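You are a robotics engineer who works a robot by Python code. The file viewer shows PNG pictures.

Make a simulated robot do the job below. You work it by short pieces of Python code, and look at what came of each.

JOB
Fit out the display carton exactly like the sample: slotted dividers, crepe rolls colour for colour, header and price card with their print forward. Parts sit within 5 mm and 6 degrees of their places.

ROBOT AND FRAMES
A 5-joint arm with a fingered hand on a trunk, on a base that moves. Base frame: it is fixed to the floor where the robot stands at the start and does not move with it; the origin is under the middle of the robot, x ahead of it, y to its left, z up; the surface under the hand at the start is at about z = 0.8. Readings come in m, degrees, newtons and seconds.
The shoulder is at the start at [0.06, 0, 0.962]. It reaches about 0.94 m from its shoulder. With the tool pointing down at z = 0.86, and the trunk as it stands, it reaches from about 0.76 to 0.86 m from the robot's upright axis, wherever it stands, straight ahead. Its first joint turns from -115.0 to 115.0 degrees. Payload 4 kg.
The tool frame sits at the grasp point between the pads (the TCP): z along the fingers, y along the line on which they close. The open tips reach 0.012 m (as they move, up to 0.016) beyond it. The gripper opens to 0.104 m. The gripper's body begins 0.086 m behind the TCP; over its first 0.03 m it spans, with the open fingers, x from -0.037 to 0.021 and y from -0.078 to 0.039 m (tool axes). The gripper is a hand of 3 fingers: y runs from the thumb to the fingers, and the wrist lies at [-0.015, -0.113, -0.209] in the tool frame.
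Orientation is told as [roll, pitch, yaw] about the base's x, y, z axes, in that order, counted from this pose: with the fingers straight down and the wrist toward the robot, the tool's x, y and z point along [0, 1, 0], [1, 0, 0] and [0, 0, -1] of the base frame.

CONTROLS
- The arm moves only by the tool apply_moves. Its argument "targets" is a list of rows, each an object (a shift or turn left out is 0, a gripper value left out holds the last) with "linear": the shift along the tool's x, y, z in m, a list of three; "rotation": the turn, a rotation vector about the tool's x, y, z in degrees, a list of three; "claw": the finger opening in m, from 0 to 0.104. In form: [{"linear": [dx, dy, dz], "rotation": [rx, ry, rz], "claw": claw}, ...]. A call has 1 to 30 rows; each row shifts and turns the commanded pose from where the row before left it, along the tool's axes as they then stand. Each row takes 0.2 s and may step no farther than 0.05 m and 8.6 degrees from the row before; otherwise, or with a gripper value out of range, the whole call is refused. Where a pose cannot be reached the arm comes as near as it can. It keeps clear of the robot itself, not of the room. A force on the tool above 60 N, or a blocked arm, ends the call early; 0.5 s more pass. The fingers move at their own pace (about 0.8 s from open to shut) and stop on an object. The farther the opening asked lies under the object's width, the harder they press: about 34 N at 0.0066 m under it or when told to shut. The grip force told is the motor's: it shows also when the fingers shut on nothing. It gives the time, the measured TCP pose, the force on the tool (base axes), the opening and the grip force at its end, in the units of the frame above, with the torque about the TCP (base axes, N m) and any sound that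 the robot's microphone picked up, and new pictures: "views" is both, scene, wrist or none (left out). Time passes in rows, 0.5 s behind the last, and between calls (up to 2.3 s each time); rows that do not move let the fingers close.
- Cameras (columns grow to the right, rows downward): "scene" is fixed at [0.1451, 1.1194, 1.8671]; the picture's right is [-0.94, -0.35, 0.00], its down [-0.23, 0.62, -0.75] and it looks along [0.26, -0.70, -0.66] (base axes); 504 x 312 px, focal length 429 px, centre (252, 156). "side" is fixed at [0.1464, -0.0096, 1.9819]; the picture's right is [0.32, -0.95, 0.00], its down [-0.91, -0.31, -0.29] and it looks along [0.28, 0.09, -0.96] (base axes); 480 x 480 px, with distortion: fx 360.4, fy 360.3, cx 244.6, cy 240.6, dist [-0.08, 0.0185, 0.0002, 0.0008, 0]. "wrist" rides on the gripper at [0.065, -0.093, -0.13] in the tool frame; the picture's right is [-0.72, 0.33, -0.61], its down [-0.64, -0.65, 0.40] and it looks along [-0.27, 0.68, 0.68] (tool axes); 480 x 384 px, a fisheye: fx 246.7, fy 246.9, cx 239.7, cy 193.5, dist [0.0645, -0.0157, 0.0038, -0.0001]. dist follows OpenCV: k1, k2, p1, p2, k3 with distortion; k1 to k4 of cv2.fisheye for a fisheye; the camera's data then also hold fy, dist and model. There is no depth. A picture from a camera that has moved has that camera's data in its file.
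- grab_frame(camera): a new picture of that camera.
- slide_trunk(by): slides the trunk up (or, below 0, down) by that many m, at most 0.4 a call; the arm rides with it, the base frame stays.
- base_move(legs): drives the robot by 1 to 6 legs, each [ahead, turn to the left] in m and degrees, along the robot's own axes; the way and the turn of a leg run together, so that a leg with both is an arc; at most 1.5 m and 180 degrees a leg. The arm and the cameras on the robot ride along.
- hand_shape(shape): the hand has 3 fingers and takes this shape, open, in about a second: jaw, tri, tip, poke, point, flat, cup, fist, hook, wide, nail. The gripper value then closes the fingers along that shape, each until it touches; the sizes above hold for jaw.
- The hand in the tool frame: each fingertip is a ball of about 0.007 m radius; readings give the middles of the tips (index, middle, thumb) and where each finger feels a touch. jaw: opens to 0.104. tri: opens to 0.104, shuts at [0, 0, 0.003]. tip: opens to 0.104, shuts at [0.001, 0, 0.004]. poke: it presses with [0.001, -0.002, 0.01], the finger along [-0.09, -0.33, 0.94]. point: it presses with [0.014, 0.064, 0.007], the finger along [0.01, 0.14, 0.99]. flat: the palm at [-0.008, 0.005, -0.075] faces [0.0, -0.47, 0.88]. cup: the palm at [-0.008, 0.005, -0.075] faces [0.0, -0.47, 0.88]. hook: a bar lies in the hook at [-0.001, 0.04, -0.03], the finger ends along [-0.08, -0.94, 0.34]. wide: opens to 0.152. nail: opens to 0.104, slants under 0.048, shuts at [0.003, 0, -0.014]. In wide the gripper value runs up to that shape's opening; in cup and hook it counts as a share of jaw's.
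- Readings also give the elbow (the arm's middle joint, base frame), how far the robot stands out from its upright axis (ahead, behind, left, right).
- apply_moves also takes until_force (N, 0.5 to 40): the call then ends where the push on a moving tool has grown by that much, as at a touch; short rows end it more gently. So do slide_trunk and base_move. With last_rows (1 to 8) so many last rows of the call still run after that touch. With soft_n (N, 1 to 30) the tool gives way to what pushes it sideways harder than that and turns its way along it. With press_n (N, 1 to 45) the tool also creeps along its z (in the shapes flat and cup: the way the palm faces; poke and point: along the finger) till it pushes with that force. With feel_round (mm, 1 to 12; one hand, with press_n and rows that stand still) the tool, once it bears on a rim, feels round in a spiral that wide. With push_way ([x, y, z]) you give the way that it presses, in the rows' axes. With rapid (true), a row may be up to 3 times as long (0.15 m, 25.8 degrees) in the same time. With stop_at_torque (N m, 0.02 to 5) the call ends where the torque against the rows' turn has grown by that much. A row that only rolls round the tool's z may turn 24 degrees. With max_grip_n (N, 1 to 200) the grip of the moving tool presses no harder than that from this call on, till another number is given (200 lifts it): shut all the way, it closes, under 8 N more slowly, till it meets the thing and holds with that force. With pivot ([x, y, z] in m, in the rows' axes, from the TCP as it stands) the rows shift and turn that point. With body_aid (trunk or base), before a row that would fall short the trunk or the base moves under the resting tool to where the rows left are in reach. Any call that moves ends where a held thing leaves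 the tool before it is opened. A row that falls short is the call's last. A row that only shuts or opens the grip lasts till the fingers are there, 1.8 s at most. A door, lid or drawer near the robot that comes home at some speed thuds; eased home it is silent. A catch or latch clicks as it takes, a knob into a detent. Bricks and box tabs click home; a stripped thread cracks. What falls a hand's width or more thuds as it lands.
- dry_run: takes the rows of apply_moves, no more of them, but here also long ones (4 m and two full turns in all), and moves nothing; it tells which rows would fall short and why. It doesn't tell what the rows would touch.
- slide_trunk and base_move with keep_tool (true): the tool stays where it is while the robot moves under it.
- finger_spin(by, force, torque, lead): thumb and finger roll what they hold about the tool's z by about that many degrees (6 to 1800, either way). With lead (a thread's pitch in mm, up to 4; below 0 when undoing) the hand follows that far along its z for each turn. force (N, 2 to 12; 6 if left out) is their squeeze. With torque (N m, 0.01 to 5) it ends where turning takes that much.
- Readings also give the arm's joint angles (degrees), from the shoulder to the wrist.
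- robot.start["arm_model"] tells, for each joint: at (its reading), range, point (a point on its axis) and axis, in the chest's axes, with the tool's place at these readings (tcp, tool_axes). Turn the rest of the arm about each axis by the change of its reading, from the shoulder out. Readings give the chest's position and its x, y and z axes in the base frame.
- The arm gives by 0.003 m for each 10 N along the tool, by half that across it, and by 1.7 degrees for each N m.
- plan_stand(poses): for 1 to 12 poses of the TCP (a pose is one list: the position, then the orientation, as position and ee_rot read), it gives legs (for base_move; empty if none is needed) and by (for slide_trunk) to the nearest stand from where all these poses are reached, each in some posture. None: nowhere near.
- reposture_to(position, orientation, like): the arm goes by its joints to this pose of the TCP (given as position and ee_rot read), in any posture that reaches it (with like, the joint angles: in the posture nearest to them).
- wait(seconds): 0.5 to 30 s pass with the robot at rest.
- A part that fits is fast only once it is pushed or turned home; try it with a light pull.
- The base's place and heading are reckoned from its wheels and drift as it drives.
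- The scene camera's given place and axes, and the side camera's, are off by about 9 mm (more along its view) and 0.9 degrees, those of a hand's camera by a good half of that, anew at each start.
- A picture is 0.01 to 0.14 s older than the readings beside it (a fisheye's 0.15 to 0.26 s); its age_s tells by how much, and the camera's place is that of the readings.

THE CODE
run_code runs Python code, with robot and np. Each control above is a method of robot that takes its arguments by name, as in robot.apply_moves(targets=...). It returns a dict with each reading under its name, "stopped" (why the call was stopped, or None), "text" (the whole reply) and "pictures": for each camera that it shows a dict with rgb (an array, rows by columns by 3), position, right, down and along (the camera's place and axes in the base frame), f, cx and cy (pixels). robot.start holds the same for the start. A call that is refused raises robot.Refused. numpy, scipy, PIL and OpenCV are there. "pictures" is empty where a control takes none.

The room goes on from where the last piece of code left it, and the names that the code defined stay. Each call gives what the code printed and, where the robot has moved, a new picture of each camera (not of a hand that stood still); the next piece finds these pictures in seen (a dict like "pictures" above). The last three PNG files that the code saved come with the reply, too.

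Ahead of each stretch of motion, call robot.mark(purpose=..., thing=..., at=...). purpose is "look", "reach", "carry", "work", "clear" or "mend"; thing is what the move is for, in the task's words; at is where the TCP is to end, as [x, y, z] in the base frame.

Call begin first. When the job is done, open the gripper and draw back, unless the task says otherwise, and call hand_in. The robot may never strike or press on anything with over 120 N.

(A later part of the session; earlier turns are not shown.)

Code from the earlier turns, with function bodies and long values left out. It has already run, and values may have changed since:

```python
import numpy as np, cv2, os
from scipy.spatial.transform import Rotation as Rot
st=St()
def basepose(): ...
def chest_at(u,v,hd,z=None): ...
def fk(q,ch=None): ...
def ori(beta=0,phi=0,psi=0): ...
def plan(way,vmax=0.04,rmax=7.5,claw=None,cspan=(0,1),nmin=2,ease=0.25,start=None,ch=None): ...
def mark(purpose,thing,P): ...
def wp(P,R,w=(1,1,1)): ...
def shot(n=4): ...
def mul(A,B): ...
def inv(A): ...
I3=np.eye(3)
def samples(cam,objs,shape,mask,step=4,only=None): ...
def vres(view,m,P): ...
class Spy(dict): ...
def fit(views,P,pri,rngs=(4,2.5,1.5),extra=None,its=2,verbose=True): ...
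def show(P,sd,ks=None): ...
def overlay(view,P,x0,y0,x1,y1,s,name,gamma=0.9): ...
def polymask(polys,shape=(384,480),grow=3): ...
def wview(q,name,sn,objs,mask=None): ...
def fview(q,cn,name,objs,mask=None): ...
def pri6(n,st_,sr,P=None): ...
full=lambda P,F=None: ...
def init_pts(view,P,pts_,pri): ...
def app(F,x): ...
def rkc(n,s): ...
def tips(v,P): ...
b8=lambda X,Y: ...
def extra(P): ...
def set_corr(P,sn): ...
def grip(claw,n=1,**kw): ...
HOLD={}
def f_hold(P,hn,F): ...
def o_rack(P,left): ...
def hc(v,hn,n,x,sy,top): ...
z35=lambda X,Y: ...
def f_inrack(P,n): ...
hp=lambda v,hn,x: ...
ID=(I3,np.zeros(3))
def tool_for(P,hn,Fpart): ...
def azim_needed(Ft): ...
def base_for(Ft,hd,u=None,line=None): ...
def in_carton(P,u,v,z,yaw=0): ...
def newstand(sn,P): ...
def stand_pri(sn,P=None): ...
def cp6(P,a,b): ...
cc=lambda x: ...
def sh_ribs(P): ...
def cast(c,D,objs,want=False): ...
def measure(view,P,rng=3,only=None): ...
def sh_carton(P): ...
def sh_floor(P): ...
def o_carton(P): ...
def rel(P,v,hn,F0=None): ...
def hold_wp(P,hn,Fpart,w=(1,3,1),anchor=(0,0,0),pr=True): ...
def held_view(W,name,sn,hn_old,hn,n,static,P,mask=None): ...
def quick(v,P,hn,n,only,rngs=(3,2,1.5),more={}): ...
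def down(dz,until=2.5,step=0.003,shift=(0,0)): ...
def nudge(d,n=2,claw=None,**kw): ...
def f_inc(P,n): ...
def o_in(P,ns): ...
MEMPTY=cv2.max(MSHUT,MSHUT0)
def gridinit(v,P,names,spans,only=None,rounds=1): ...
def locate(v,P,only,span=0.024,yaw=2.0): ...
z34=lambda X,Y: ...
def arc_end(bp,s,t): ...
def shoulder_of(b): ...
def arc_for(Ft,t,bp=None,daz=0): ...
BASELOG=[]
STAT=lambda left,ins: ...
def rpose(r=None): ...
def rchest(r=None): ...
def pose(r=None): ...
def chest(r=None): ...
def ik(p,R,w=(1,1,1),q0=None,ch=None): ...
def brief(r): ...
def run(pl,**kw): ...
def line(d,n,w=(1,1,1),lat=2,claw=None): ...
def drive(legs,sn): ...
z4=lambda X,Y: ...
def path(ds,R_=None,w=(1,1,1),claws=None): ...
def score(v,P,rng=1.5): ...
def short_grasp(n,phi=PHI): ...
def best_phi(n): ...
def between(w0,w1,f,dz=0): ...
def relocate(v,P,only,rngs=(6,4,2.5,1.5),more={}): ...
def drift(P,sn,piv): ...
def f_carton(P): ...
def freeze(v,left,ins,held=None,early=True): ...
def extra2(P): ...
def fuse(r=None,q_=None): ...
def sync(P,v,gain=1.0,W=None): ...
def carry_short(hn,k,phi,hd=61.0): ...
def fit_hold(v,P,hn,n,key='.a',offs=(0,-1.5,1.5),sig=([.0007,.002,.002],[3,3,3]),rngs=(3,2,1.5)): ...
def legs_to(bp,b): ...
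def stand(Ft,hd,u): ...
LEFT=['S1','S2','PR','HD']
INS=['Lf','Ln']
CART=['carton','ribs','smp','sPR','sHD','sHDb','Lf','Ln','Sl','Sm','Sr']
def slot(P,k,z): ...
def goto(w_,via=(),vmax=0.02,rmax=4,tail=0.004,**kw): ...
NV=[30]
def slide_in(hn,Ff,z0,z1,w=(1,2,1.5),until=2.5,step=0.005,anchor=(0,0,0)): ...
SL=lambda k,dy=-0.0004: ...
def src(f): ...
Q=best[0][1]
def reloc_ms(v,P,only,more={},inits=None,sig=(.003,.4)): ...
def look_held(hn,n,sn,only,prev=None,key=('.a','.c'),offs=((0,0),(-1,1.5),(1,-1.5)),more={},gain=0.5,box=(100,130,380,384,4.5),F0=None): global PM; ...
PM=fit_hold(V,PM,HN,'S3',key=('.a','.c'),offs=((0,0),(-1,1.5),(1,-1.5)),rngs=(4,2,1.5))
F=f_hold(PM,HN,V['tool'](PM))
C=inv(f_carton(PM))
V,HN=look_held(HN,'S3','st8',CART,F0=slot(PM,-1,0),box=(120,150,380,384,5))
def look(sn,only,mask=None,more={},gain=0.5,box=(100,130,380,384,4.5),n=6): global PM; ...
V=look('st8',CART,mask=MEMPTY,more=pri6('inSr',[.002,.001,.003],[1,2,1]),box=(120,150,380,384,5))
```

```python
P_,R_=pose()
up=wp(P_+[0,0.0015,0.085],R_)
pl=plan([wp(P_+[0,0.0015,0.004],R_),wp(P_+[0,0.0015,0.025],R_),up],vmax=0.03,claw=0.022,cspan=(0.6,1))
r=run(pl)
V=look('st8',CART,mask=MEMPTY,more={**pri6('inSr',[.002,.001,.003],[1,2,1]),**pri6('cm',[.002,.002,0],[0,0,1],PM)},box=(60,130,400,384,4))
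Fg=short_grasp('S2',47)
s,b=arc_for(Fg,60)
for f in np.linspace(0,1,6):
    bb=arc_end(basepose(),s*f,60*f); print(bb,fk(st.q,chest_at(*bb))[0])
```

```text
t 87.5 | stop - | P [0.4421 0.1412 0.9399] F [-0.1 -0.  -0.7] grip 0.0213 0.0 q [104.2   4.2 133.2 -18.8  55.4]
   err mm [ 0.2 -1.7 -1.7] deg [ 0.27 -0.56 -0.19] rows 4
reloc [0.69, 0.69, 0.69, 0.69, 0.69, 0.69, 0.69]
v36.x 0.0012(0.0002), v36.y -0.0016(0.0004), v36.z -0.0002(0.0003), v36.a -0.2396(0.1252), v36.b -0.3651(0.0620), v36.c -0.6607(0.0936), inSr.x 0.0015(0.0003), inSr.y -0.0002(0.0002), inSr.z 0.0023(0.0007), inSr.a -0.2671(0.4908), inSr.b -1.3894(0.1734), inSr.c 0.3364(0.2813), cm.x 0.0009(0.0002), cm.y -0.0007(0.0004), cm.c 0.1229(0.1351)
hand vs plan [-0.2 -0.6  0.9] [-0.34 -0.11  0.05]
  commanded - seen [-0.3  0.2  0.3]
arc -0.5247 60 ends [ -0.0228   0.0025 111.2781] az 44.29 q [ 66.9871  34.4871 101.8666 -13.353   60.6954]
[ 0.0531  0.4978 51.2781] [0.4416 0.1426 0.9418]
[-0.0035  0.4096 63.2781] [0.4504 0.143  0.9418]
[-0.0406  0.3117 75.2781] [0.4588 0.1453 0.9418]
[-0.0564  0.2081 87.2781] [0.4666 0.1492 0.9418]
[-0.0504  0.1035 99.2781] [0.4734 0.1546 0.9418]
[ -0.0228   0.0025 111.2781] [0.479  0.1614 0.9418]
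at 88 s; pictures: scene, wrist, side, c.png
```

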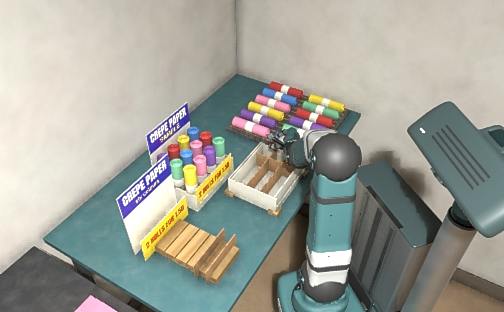

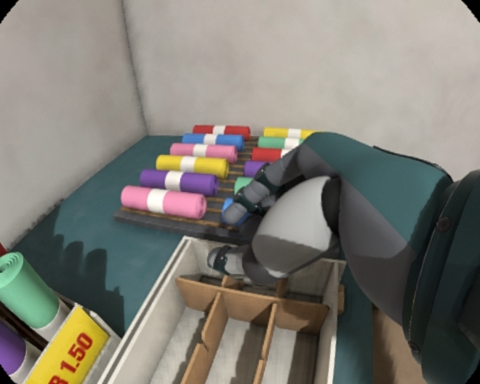

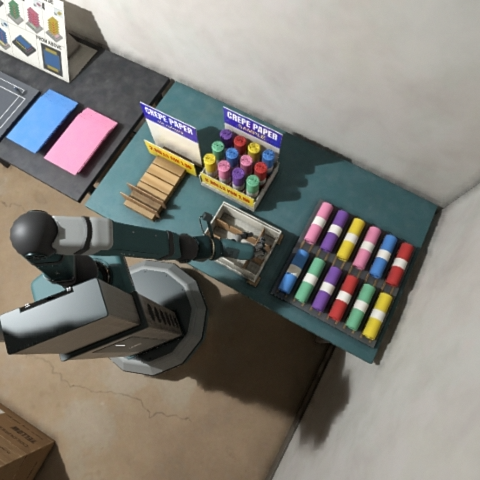

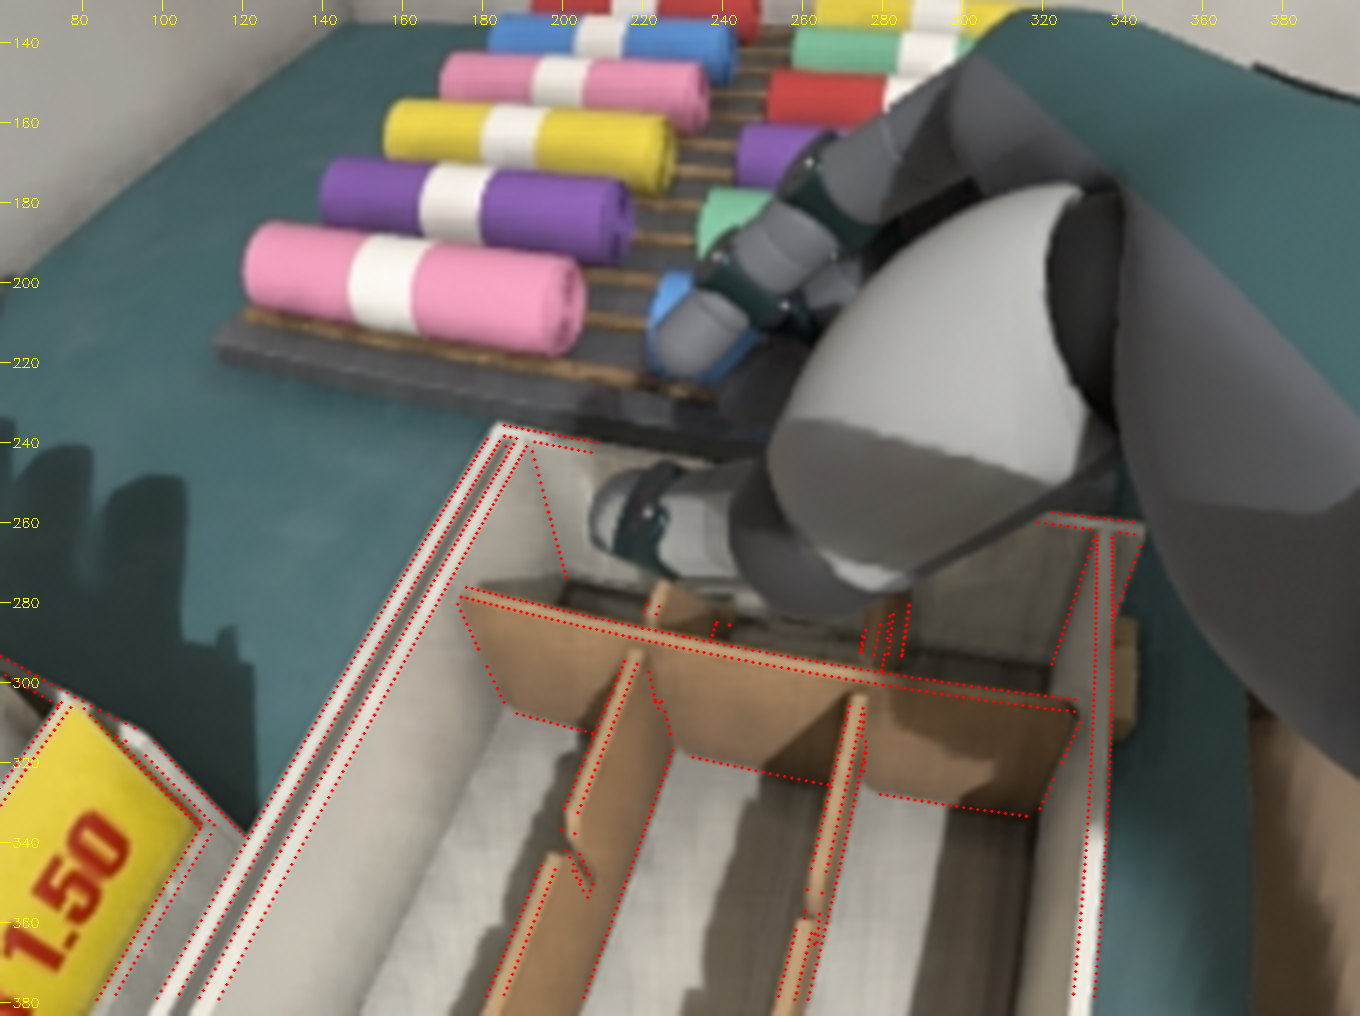

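```python
V36=V
mark('reach','short slotted divider',Fg[1])
r=drive([[s,60]],'st9')
def look_new(sn,only,mask=None,hn=None,n=None,span=0.024,yaw=2.0,box=(60,100,420,384,3.5)):
    global PM
    W=shot(6); name='v%d'%NV[0]; NV[0]+=1; S_=STAT(list(LEFT),list(INS))
    if hn: hn2=hn.split('_')[0]+'_'+name; v=held_view(W,name,sn,hn,hn2,n,S_,PM,mask)
    else: hn2=None; v=wview(W,name,sn,lambda P,F:S_(P),mask)
    v['W_']=W
    PM=locate(v,PM,only,span,yaw); vv=dict(v); vv['only']=only; v['score']=score(vv,PM); print('score',round(v['score'],2))
    if v['score']>0.5: sync(PM,v,1.0,W); print('base',basepose())
    else: print('NOT SYNCED')
    overlay(v,PM,*box,'c.png'); return v,hn2
V,_=look_new('st9',CART,MEMPTY)
```

```text
t 91.0 | stop - | P [0.4749 0.175  0.9419] F [0.7 0.6 0.2] grip 0.0213 0.1 q [104.2   4.2 133.3 -18.9  55.5]
   cut short leg 1
planned [ -0.0228   0.0025 111.2781] by wheels [ -0.025    0.0096 111.9471]
search [[4.6577, 0.0045, -0.0135, -0.5], [4.538, 0.0045, -0.0135, -1.0], [4.5176, 0.003, -0.0135, -1.0]] median 2.67
v37 n 939 / 1037 med|r| 0.26
st9.x 0.0053(0.0001), st9.y -0.0050(0.0002), st9.c -2.9988(0.0234), v37.z 0.0003(0.0001), v37.a -0.2318(0.0384), v37.b -0.0566(0.0244)
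score 0.6
  commanded - seen [0. 0. 0.]
base [ -0.0218   0.0012 111.4324]
at 91 s; pictures: scene, wrist, side, c.png
```

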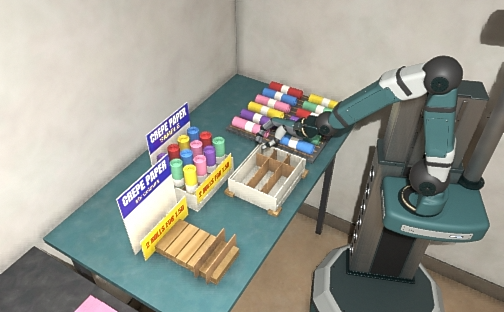

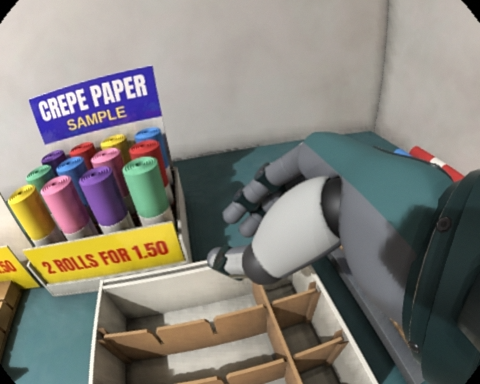

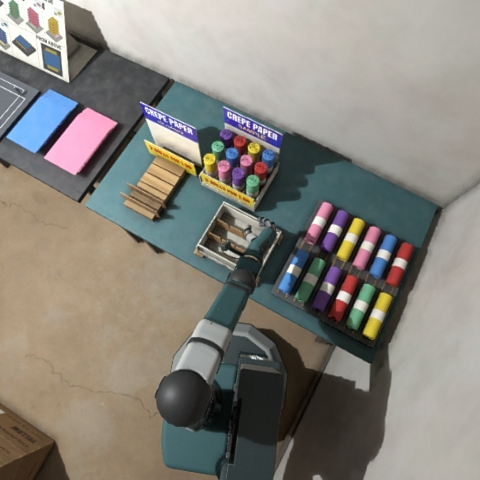

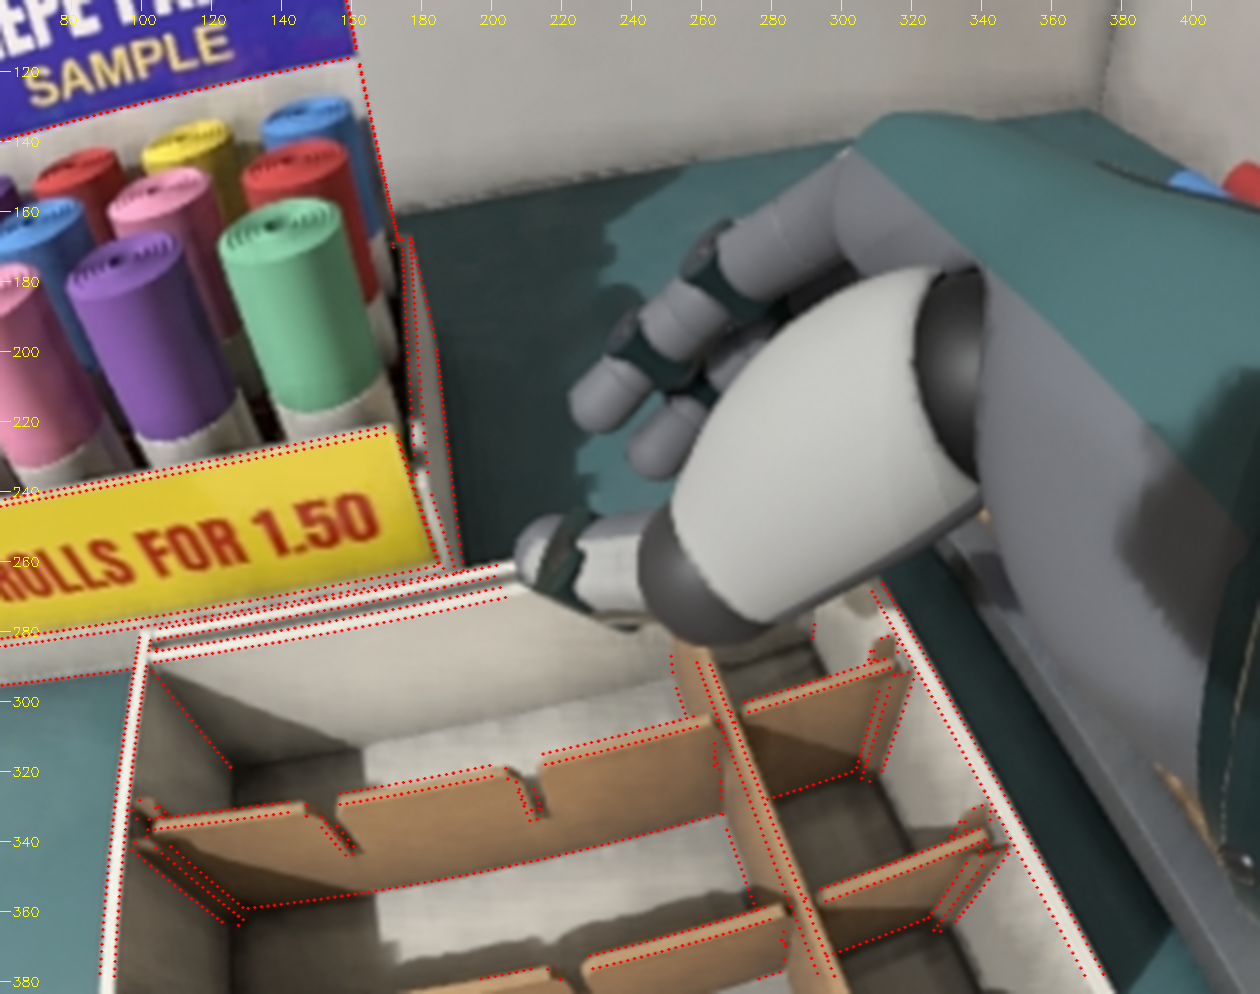

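```python
V37=V
def only_(v,o): vv=dict(v); vv['only']=o; return vv
pri={**pri6('v36',.003,.5,PM),**pri6('v37',.003,.5,PM),**pri6('cm',[.003,.003,0],[0,0,1],PM),**pri6('inSr',[.002,.001,.003],[1,2,1]),**pri6('inLf',[.001,.002,.002],[.5,2,.5]),**pri6('inLn',[.001,.002,.002],[.5,2,.5])}
Q,sd=fit([only_(V36,CART),only_(V37,CART)],PM,pri,rngs=(3,2,1.5)); show(Q,sd); print(score(only_(V37,CART),Q),score(only_(V36,CART),Q))
overlay(V37,Q,200,250,400,384,6,'c.png');
```

```text
v36 n 579 / 608 med|r| 0.08
v37 n 950 / 1007 med|r| 0.1
v36.x -0.0002(0.0002), v36.y -0.0008(0.0002), v36.z -0.0015(0.0001), v36.a 0.1038(0.0682), v36.b 0.0728(0.0630), v36.c -0.4026(0.0425), v37.x -0.0003(0.0001), v37.y -0.0013(0.0002), v37.z -0.0005(0.0001), v37.a -0.3895(0.0378), v37.b -0.0196(0.0249), v37.c 0.0829(0.0208), cm.x 0.0000(0.0001), cm.y -0.0004(0.0001), cm.c -0.0215(0.0404), inSr.x 0.0026(0.0001), inSr.y -0.0002(0.0002), inSr.z -0.0004(0.0003), inSr.a 0.4159(0.2784), inSr.b -0.6779(0.1221), inSr.c 0.7557(0.1282), inLf.x -0.0001(0.0001), inLf.y -0.0015(0.0002), inLf.z -0.0002(0.0003), inLf.a -0.0607(0.2954), inLf.b -0.0142(0.0859), inLf.c -0.0019(0.1482), inLn.x 0.0004(0.0001), inLn.y -0.0011(0.0006), inLn.z -0.0002(0.0005), inLn.a 0.1972(0.3877), inLn.b -0.2281(0.1308), inLn.c 0.0346(0.1012)
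0.8081710736258167 0.8141204500075618
at 91 s; pictures: c.png
```

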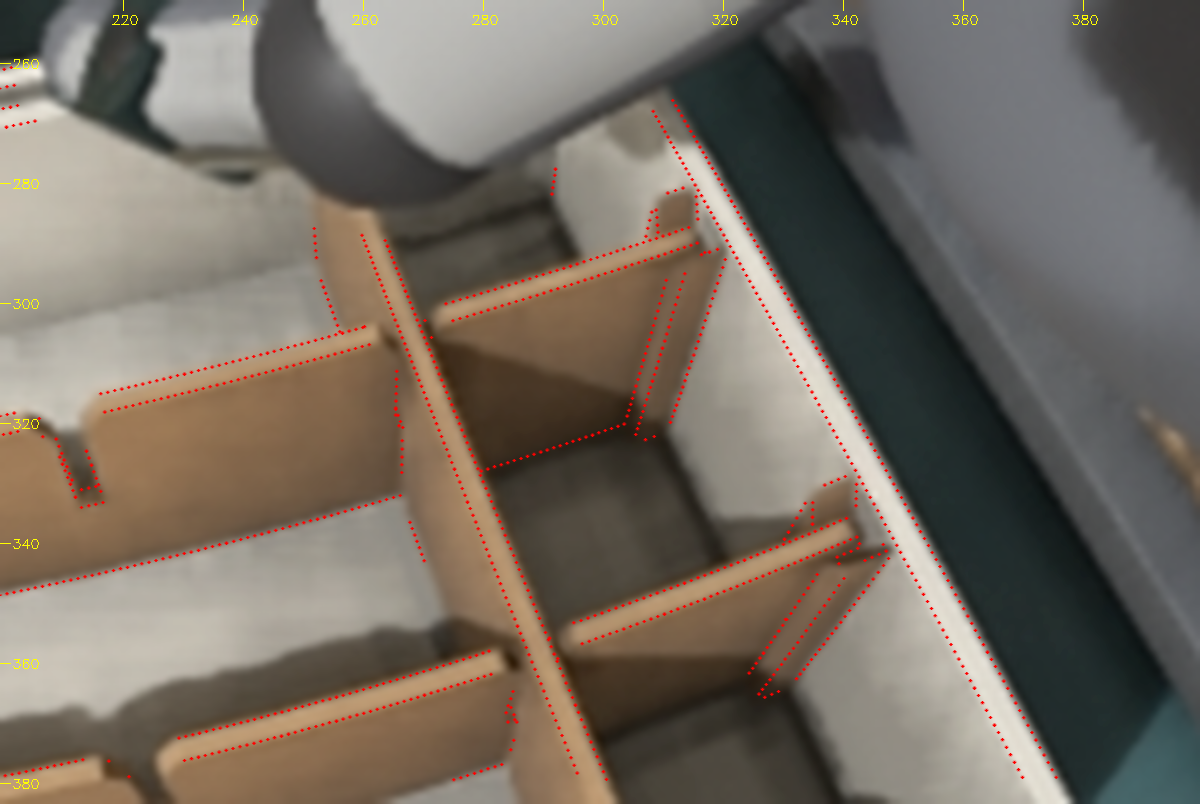

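```python
PM=Q; sync(PM,V37,0.0,V37['W_'])
RACK=['rack','S1','S2','PR','HD','HDb']
def short_grasp(n,phi,d=0.0088):
    F=f_inrack(PM,n); return ori(PM['ryaw'],phi),app(F,[0,0.009,PM['dh']-d])
phi=best_phi('S2'); print(phi)
Fg=short_grasp('S2',phi); wg=wp(Fg[1],Fg[0]); print(wg)
wa=wp(Fg[1]+[0,0,0.028],Fg[0])
mid=between((pose()[0],st.q),wa,0.7,0.022); print(mid)
mark('reach','short slotted divider',Fg[1])
r=goto(wa,via=[mid],vmax=0.04,rmax=7,tail=0.006)
V=look('st9',RACK,mask=MEMPTY,more=pri6('rkS2',[.001,.002,0],[0,1.5,.5],PM),box=(60,100,420,384,3.5))
```

```text
commanded - seen [0. 0. 0.]
46.86035028245573
(array([0.4226, 0.5675, 0.8558]), array([ 67.0125,  34.7106, 101.7227, -13.2545,  60.7476]))
(array([0.4392, 0.4457, 0.9232]), array([ 76.1659,  18.2266, 116.0249, -12.4273,  59.174 ]))
t 94.6 | stop - | P [0.4184 0.5667 0.8832] F [ 0.1 -0.8 -0.2] grip 0.0213 0.0 q [ 67.   31.8 101.3  -9.9  60.5]
   err mm [-4.1 -0.8 -0.6] deg [-0.03 -0.07  0.65] rows 16
reloc [0.82]
v38.x 0.0035(0.0001), v38.y 0.0026(0.0000), v38.z 0.0046(0.0001), v38.a -0.3859(0.0228), v38.b -0.0562(0.0314), v38.c 0.2177(0.0234), rkS2.x 0.0010(0.0002), rkS2.y 0.0002(0.0003), rkS2.b -0.4688(0.2347), rkS2.c -0.1208(0.0600)
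hand vs plan [-0.2  4.7 -1.2] [-0.08 -0.17  0.22]
  commanded - seen [0.4 0.1 0.4]
at 95 s; pictures: scene, wrist, side, c.png
```

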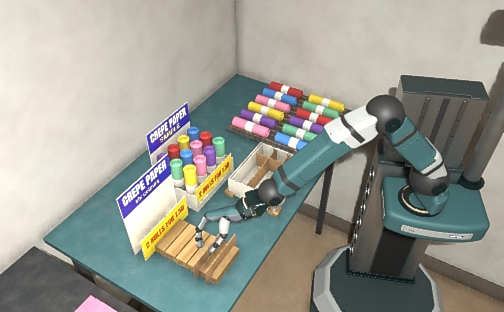

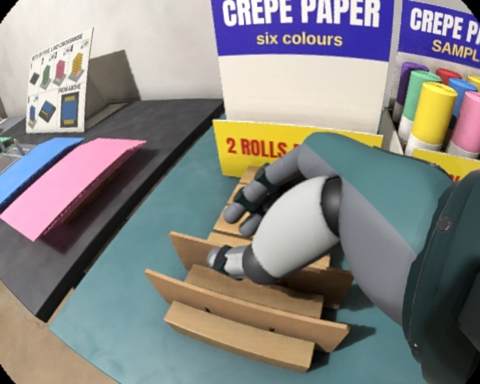

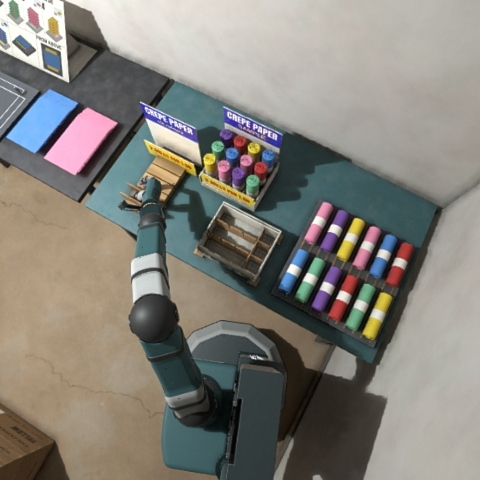

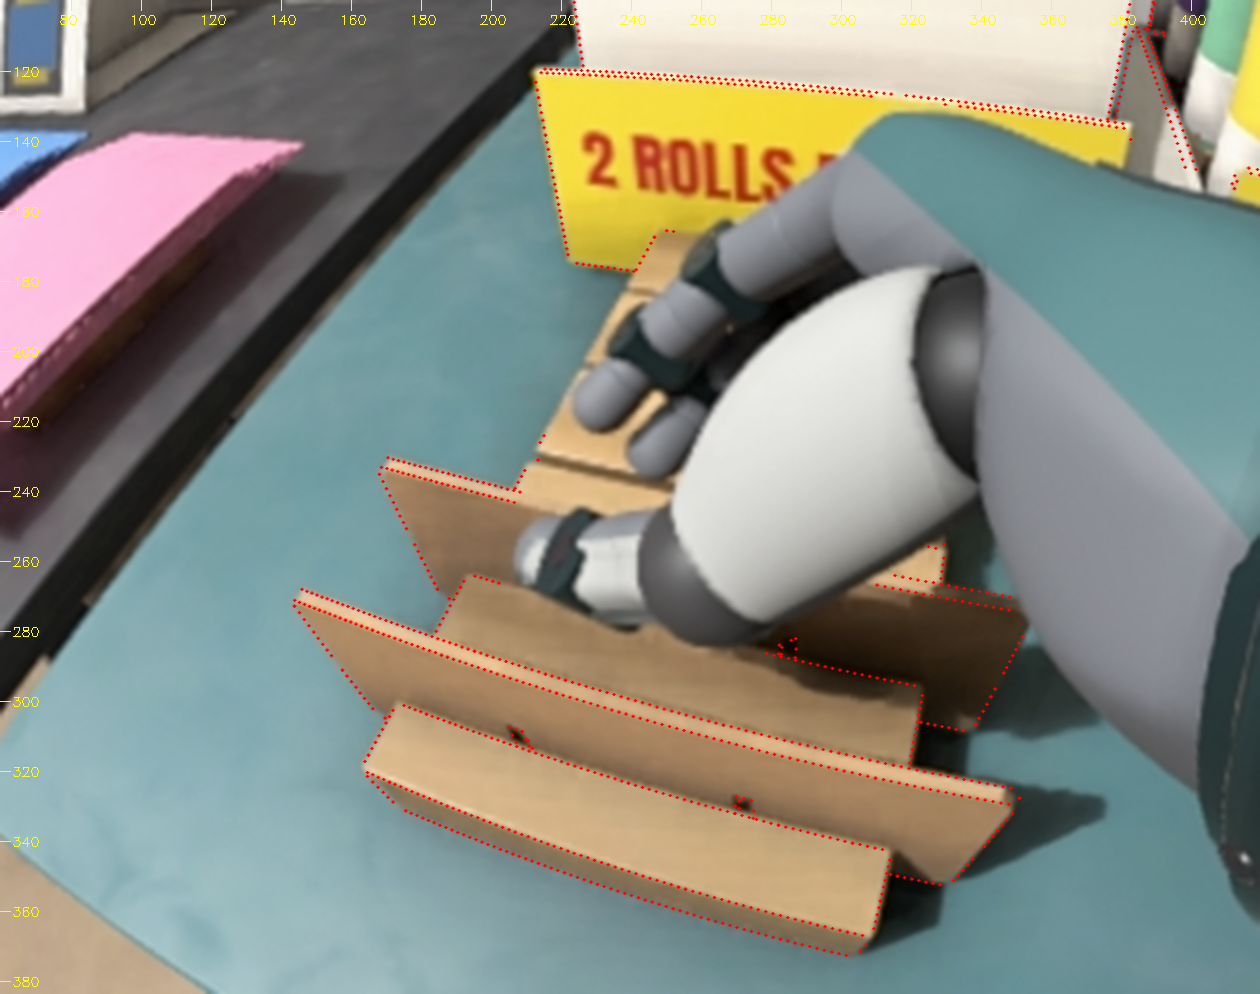

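```python
for k in HOLD:
    if k.startswith('hS3'):
        F=f_hold(PM,k,ID); Fi=inv(F)
        print(k,'TCP in part',np.round(Fi[1]*1e3,1),'index',np.round(app(Fi,[0.006,0.0005,0.004])*1e3,1),'mid',np.round(app(Fi,[-0.011,0.0005,0.003])*1e3,1),[round(PM.get(k+x,0),1) for x in('.a','.b','.c')])
```

```text
hS3 TCP in part [ 1.1  9.7 54.1] index [ 1.9 16.7 55.7] mid [ 1.5  4.2 44.1] [0.9, 1.3, 3.0]
hS3b TCP in part [ 0.6  9.7 54. ] index [ 2.  16.5 55.9] mid [ 0.6  4.6 43.8] [-1.4, 0.6, 7.2]
hS3c TCP in part [ 0.4 10.7 53.9] index [ 1.6 17.6 55.6] mid [ 0.7  5.3 43.9] [-0.0, 1.9, 6.1]
hS3c_v30 TCP in part [ 0.2 10.4 54.2] index [ 1.4 17.3 55.9] mid [ 0.5  5.1 44.1] [-0.2, 1.9, 6.1]
hS3c_v31 TCP in part [ 2.2  9.9 49.4] index [ 3.8 16.8 50.7] mid [ 1.5  4.1 39.6] [3.0, -2.4, 8.5]
hS3c_v32 TCP in part [ 0.6  8.9 52.8] index [ 1.5 15.9 54.4] mid [ 1.4  3.5 42.8] [0.6, 3.8, 4.0]
hS3c_v33 TCP in part [ 1.2  9.  51.6] index [ 2.  16.  53.3] mid [ 2.   3.7 41.5] [-0.2, 4.0, 3.7]
hS3c_v34 TCP in part [ 1.   9.8 52.7] index [ 2.  16.8 54.3] mid [ 1.7  4.2 42.8] [1.5, 3.4, 4.6]
at 95 s; pictures: none, as the robot has not moved
```

```python
phi=best_phi('S2'); Fg=short_grasp('S2',phi); wg=wp(Fg[1],Fg[0]); print(phi,wg)
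P_,R_=pose()
r=goto(wg,via=[wp(Fg[1]+[0,0,0.015],Fg[0])],vmax=0.008,rmax=2,tail=0.004,until_force=4)
assert not r['stopped']
r=grip(0.0,max_grip_n=20)
```

```text
46.46770910539184 (array([0.4227, 0.568 , 0.8558]), array([ 67.2451,  34.1878, 102.3056, -12.9834,  60.3694]))
t 96.4 | stop - | P [0.4245 0.5699 0.8562] F [-0.2 -0.3 -0.5] grip 0.0213 0.0 q [ 67.3  34.3 102.1 -13.   60.3]
   err mm [1.8 1.9 0.4] deg [0.16 0.22 0.23] rows 7
t 97.7 | stop - | P [0.4245 0.5699 0.8563] F [-0.2  0.1 -0.4] grip 0.0 20.1 q [ 67.3  34.3 102.1 -13.   60.3]
   mean force [0.03, 0.0, 0.2]
   touch [[0.0045, 0.0003, 0.0039], [-0.011, 0.0008, 0.0031], [-0.0001, -0.0029, 0.0027]]
   tips [[0.0047, 0.0061, 0.004], [-0.0114, 0.0059, 0.0037], [0.0002, -0.0064, 0.0032]]
at 98 s; pictures: scene, wrist, side
```

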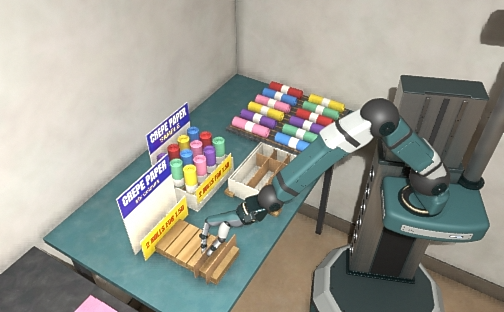

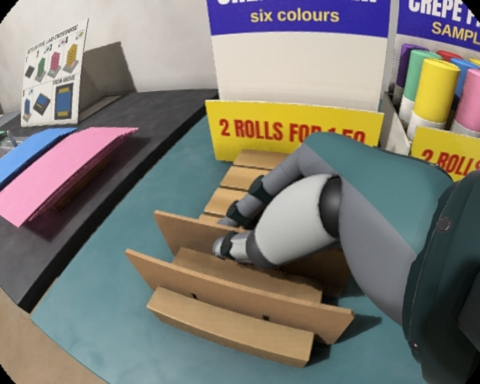

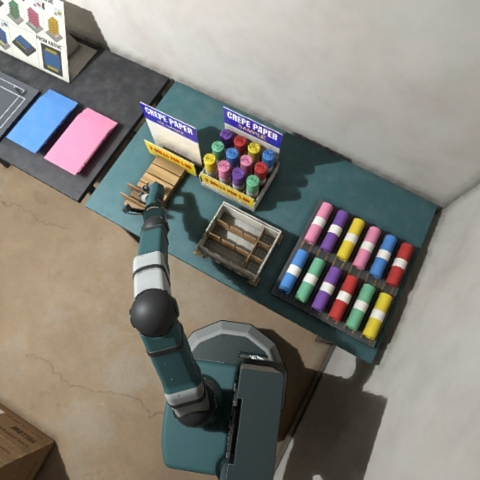

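```python
QC=np.array([104.5,2.5,132.5,-16.0,56.0])
def carry_short(hn,phi):
    HOLD[hn]=(ori(0,phi).T,np.array([0,0.009,PM['dh']-0.009]))
    for kk in('.x','.y','.z','.a','.b','.c'): PM[hn+kk]=0
    PM[hn+'.c']=3
    wend=(fk(QC)[0],QC); print('carry pose',wend)
    P_,R_=pose(); up=wp(P_+[0,0,0.075],R_)
    mid=between(up,wend,0.5,0.012); print('mid',mid[0])
    return run(plan([wp(P_+[0,0,0.04],R_),up,mid,wend],vmax=0.04,rmax=7))
mark('carry','short slotted divider',app(slot(PM,0,PM['fl']+0.005),[0,0.009,0.053]))
r=carry_short('hS2',phi); LEFT.remove('S2')
V,HN=look_held('hS2','S2','st9',CART,offs=((0,0),(0,3),(0,-3),(2,0),(-2,0)),gain=1.0)
```

```text
carry pose (array([0.4789, 0.1636, 0.954 ]), array([104.5,   2.5, 132.5, -16. ,  56. ]))
mid [0.4508 0.3658 0.9544]
t 101.4 | stop - | P [0.4808 0.1651 0.9551] F [ 0.3 -0.8 -0.2] grip 0.0 19.5 q [104.4   2.4 132.4 -15.7  55.7]
   touch [[0.0071, 0.0015, 0.0037], [-0.0107, 0.0006, 0.0035], [0.0016, -0.0014, 0.0036]]
   err mm [1.9 1.5 1.1] deg [-0.29  0.25  0.61] rows 16
reloc [0.76]
v39.x 0.0007(0.0001), v39.y -0.0023(0.0001), v39.z 0.0012(0.0001), v39.a -0.3354(0.0288), v39.b 0.0981(0.0246), v39.c 0.2050(0.0163)
hand vs plan [-1.7 -1.9  1.1] [-0.22  0.1   0.23]
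hold [(0.86, (0, 0)), (0.86, (-2, 0)), (0.86, (0, 3)), (0.85, (2, 0)), (0.45, (0, -3))]
hS2_v39.x 0.0002(0.0001), hS2_v39.y -0.0008(0.0002), hS2_v39.z 0.0013(0.0002), hS2_v39.a 0.2956(0.2914), hS2_v39.b 5.1624(0.1204), hS2_v39.c 4.9502(0.1750)
  commanded - seen [0. 0. 0.]
at 101 s; pictures: scene, wrist, side, c.png
```

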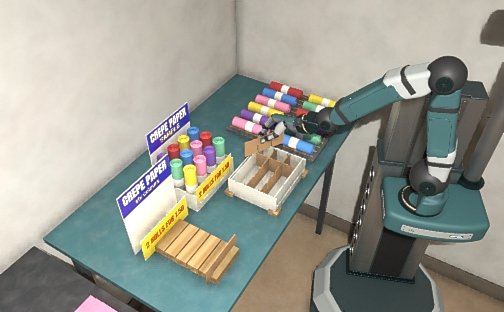

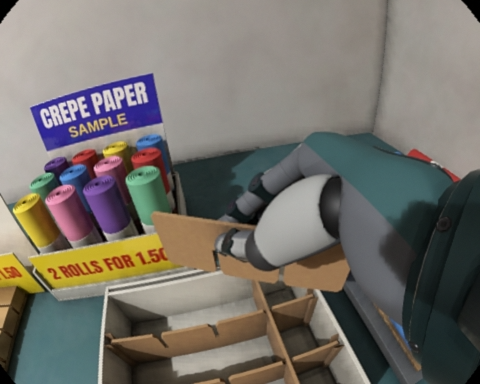

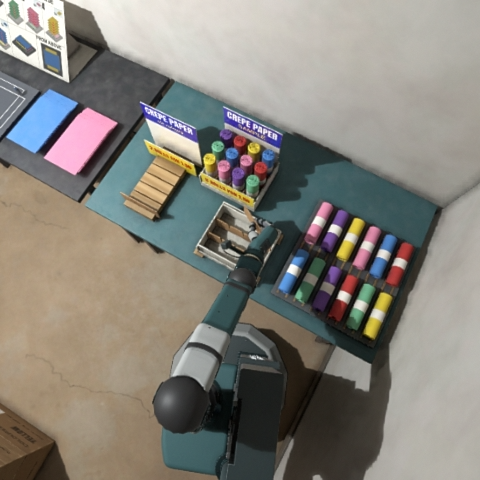

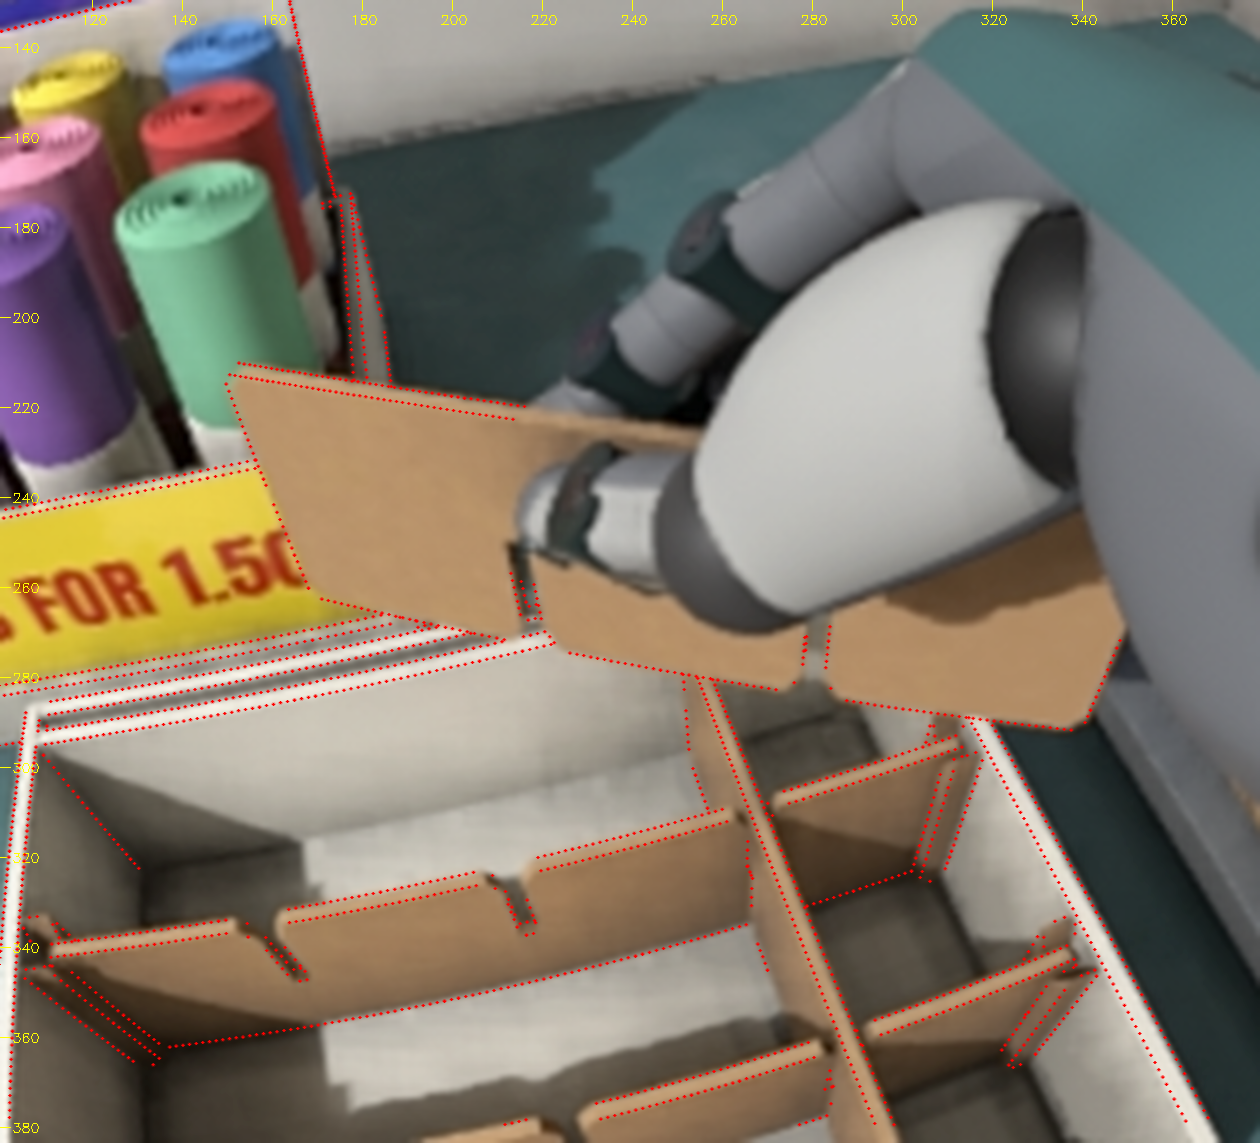

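```python
Ft=tool_for(PM,HN,slot(PM,0,PM['ch']-0.01))
b=stand(Ft,54,-0.005); legs=legs_to(basepose(),b); print(legs)
def sweep(legs,hn=None,pts=((0,0.077,0),(0,-0.077,0))):
    bp=basepose()
    for s_,t_ in legs:
        for f in np.linspace(0,1,5)[1:]:
            bb=arc_end(bp,s_*f,t_*f); p,R=fk(st.q,chest_at(*bb)); o=[np.round(app(f_hold(PM,hn,(R,p)),x),3) for x in pts] if hn else ''
            print(np.round(bb,3),'TCP',np.round(p,3),o,'leg',round(np.hypot(0.355-bb[0],0.667-bb[1])-0.326,3))
        bp=arc_end(bp,s_,t_)
sweep(legs,HN)
for hd in (54,56,58,60):
    s,b2=arc_for(Ft,hd-basepose()[2]); print('gap',np.hypot(0.355-b2[0],0.667-b2[1])-0.326)
```

```text
stand [-0.005   0.6398 54.    ] az -53.5 q [107.5195  22.9194 112.5953 -15.8901  56.058 ] leg gap 0.035
[[np.float64(0.3319782141566039), np.float64(-17.590282197050207)], [np.float64(0.3319782141566039), np.float64(-39.72560468721159)]]
[ -0.051   0.083 106.918] TCP [0.461 0.201 0.953] [array([0.499, 0.257, 0.901]), array([0.412, 0.129, 0.901])] leg 0.385
[ -0.072   0.163 102.521] TCP [0.447 0.242 0.953] [array([0.489, 0.294, 0.901]), array([0.394, 0.174, 0.901])] leg 0.334
[-0.087  0.245 98.123] TCP [0.437 0.284 0.953] [array([0.483, 0.332, 0.901]), array([0.378, 0.22 , 0.901])] leg 0.285
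[-0.095  0.327 93.726] TCP [0.43  0.326 0.953] [array([0.479, 0.371, 0.901]), array([0.366, 0.267, 0.901])] leg 0.238
[-0.094  0.41  83.794] TCP [0.423 0.318 0.953] [array([0.48 , 0.354, 0.901]), array([0.351, 0.271, 0.901])] leg 0.191
[-0.078  0.491 73.863] TCP [0.416 0.312 0.953] [array([0.478, 0.337, 0.901]), array([0.336, 0.277, 0.901])] leg 0.141
[-0.048  0.569 63.931] TCP [0.407 0.307 0.953] [array([0.473, 0.321, 0.901]), array([0.323, 0.287, 0.901])] leg 0.089
[-0.005  0.64  54.   ] TCP [0.398 0.303 0.953] [array([0.465, 0.306, 0.901]), array([0.311, 0.298, 0.901])] leg 0.035
arc 0.5917 -57.3158868842618 ends [ 0.0488  0.5671 54.    ] az -53.51 q [107.5206  11.0579 130.5388 -21.9721  56.0575]
gap -0.0038807437115481735
arc 0.602 -55.3158868842618 ends [ 0.0402  0.5798 56.    ] az -53.51 q [109.5207  13.3463 127.2666 -20.9881  56.0576]
gap 0.000649357232040515
arc 0.6131 -53.3158868842618 ends [ 0.0313  0.5931 58.    ] az -53.51 q [111.5208  15.7004 123.7987 -19.8743  56.0577]
gap 0.0060350216062800555
arc 0.625 -51.3158868842618 ends [ 0.022  0.607 60.   ] az -53.51 q [113.5209  18.1361 120.1098 -18.6211  56.0578]
gap 0.012357367536229624
at 101 s; pictures: none, as the robot has not moved
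```

```python
b=stand(Ft,54,-0.012); legs=legs_to(basepose(),b+[0,0.008,0]); print(legs)
r=drive(legs,'st10')
V,HN=look_new('st10',CART,hn=HN,n='S2',span=0.03)
PM=fit_hold(V,PM,HN,'S2',key=('.a','.c'),offs=((0,0),(0,1.5),(0,-1.5)),rngs=(4,2,1.5))
w0=hold_wp(PM,HN,SL(0,-0.0008)(PM['ch']+0.003),w=(1,2,1.5))
```

```text
stand [-0.012   0.6493 54.    ] az -53.5 q [107.5194  24.4734 110.0843 -14.9331  56.0581] leg gap 0.041
[[np.float64(0.34114014404531134), np.float64(-16.299533787003263)], [np.float64(0.34114014404531134), np.float64(-41.01635309725854)]]
t 105.6 | stop - | P [0.3847 0.3097 0.9546] F [ 0.2 -0.1  0.7] grip 0.0 20.2 q [104.5   2.4 132.4 -15.7  56. ]
   touch [[0.0068, 0.0014, 0.0041], [-0.0108, 0.0013, 0.0026], [0.0008, -0.0019, 0.0033]]
planned [-0.012   0.6573 54.    ] by wheels [-0.0164  0.6498 53.9142]
search [[4.2183, 0.0075, 0.0135, 0.5], [4.212, 0.006, 0.0135, 0.5], [4.1975, 0.0075, 0.015, 0.0]] median 2.54
v40 n 538 / 577 med|r| 0.13
st10.x 0.0423(0.0003), st10.y 0.0070(0.0002), st10.c -2.3561(0.0270), v40.z -0.0015(0.0002), v40.a 0.0666(0.0409), v40.b -0.0005(0.0285)
score 0.75
  commanded - seen [0. 0. 0.]
base [-0.0153  0.6559 54.808 ]
hold [(0.81, (0, 1.5)), (0.8, (0, -1.5)), (0.8, (0, 0))]
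hS2_v40.x 0.0001(0.0002), hS2_v40.y -0.0006(0.0002), hS2_v40.z 0.0013(0.0002), hS2_v40.a -0.2510(0.2798), hS2_v40.b 5.5845(0.1173), hS2_v40.c 4.3215(0.1617)
  wp [0.442  0.1942 0.9218] turn err [-0.4733  0.1613 -0.6313] q [108.4639  24.4565 108.6415 -14.3908  55.7141]
at 106 s; pictures: scene, wrist, side, c.png
```

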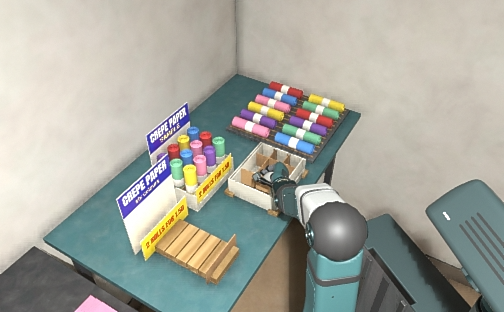

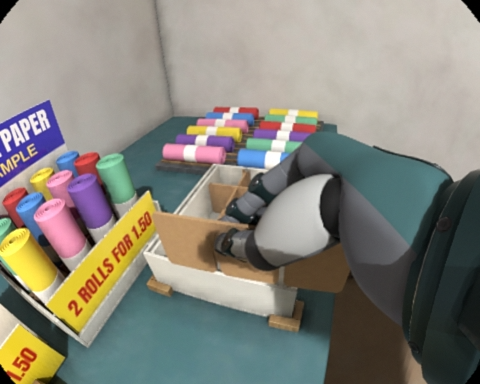

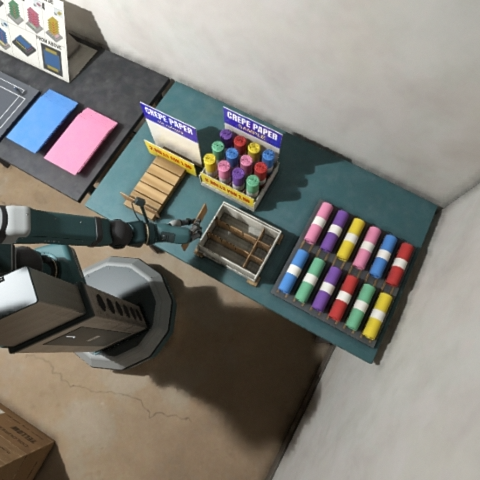

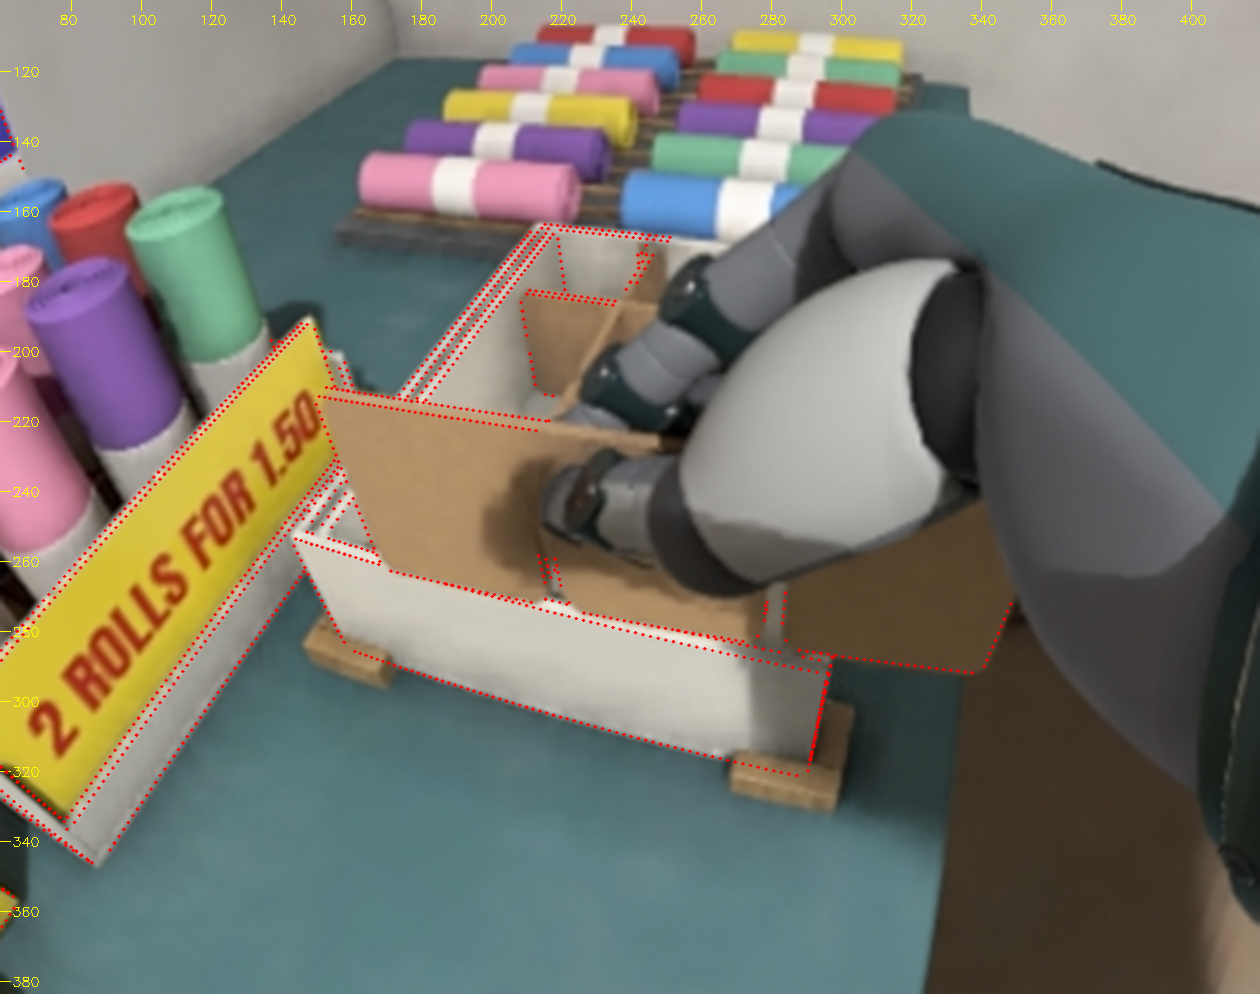

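```python
def SL(k,du=-0.0002):
    def F(z):
        S_=slot(PM,k,z); u=app(inv(f_carton(PM)),S_[1])[0]; return mul(S_,(I3,np.array([0,du-u,0])))
    return F
def corners(v,hn,L=0.1539):
    F=f_hold(PM,hn,v['tool'](PM)); C=inv(f_carton(PM))
    for y in(-1,1): print('  corner',np.round(app(C,app(F,[0,y*L/2,0]))*1e3,2))
w0=hold_wp(PM,HN,SL(0)(PM['ch']+0.0045),w=(1,2,1.5))
mid=between((pose()[0],st.q),w0,0.85,0.016)
r=goto(w0,via=[mid],vmax=0.025,rmax=4,tail=0.006)
V,HN=look_held(HN,'S2','st10',CART,F0=slot(PM,0,0),box=(120,150,380,384,5)); corners(V,HN)
```

```text
wp [0.4424 0.1942 0.9233] turn err [-0.4559  0.1552 -0.6075] q [108.4317  24.3458 108.5127 -14.1409  55.7314] 
t 107.8 | stop - | P [0.4426 0.1945 0.924 ] F [ 0.3 -0.   0.1] grip 0.0 19.5 q [108.4  24.  108.6 -13.8  55.8]
   touch [[0.0071, 0.0012, 0.0029], [-0.0111, 0.0011, 0.0021], [0.0008, -0.0019, 0.0034]]
   err mm [0.2 0.3 0.7] deg [-0.04  0.22 -0.24] rows 10
reloc [0.82]
v41.x 0.0005(0.0001), v41.y 0.0009(0.0001), v41.z -0.0023(0.0001), v41.a 0.2674(0.0542), v41.b 0.2356(0.0386), v41.c 0.0012(0.0229)
hand vs plan [-0.1 -0.5  1.7] [ 0.12 -0.01 -0.02]
hold [(0.84, (0, 0)), (0.83, (-1, 1.5)), (0.75, (1, -1.5))]
hS2_v41.x -0.0002(0.0002), hS2_v41.y -0.0008(0.0002), hS2_v41.z 0.0013(0.0002), hS2_v41.a 0.5847(0.2794), hS2_v41.b 4.9591(0.1207), hS2_v41.c 4.9612(0.1644)
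  commanded - seen [ 0.5 -0.2 -0.6]
REL [ 0.77  0.11 75.56] [ 0.63 -1.    0.05]
  corner [-76.72  -1.58  74.71]
  corner [77.16 -2.58 76.41]
at 108 s; pictures: scene, wrist, side, c.png
```

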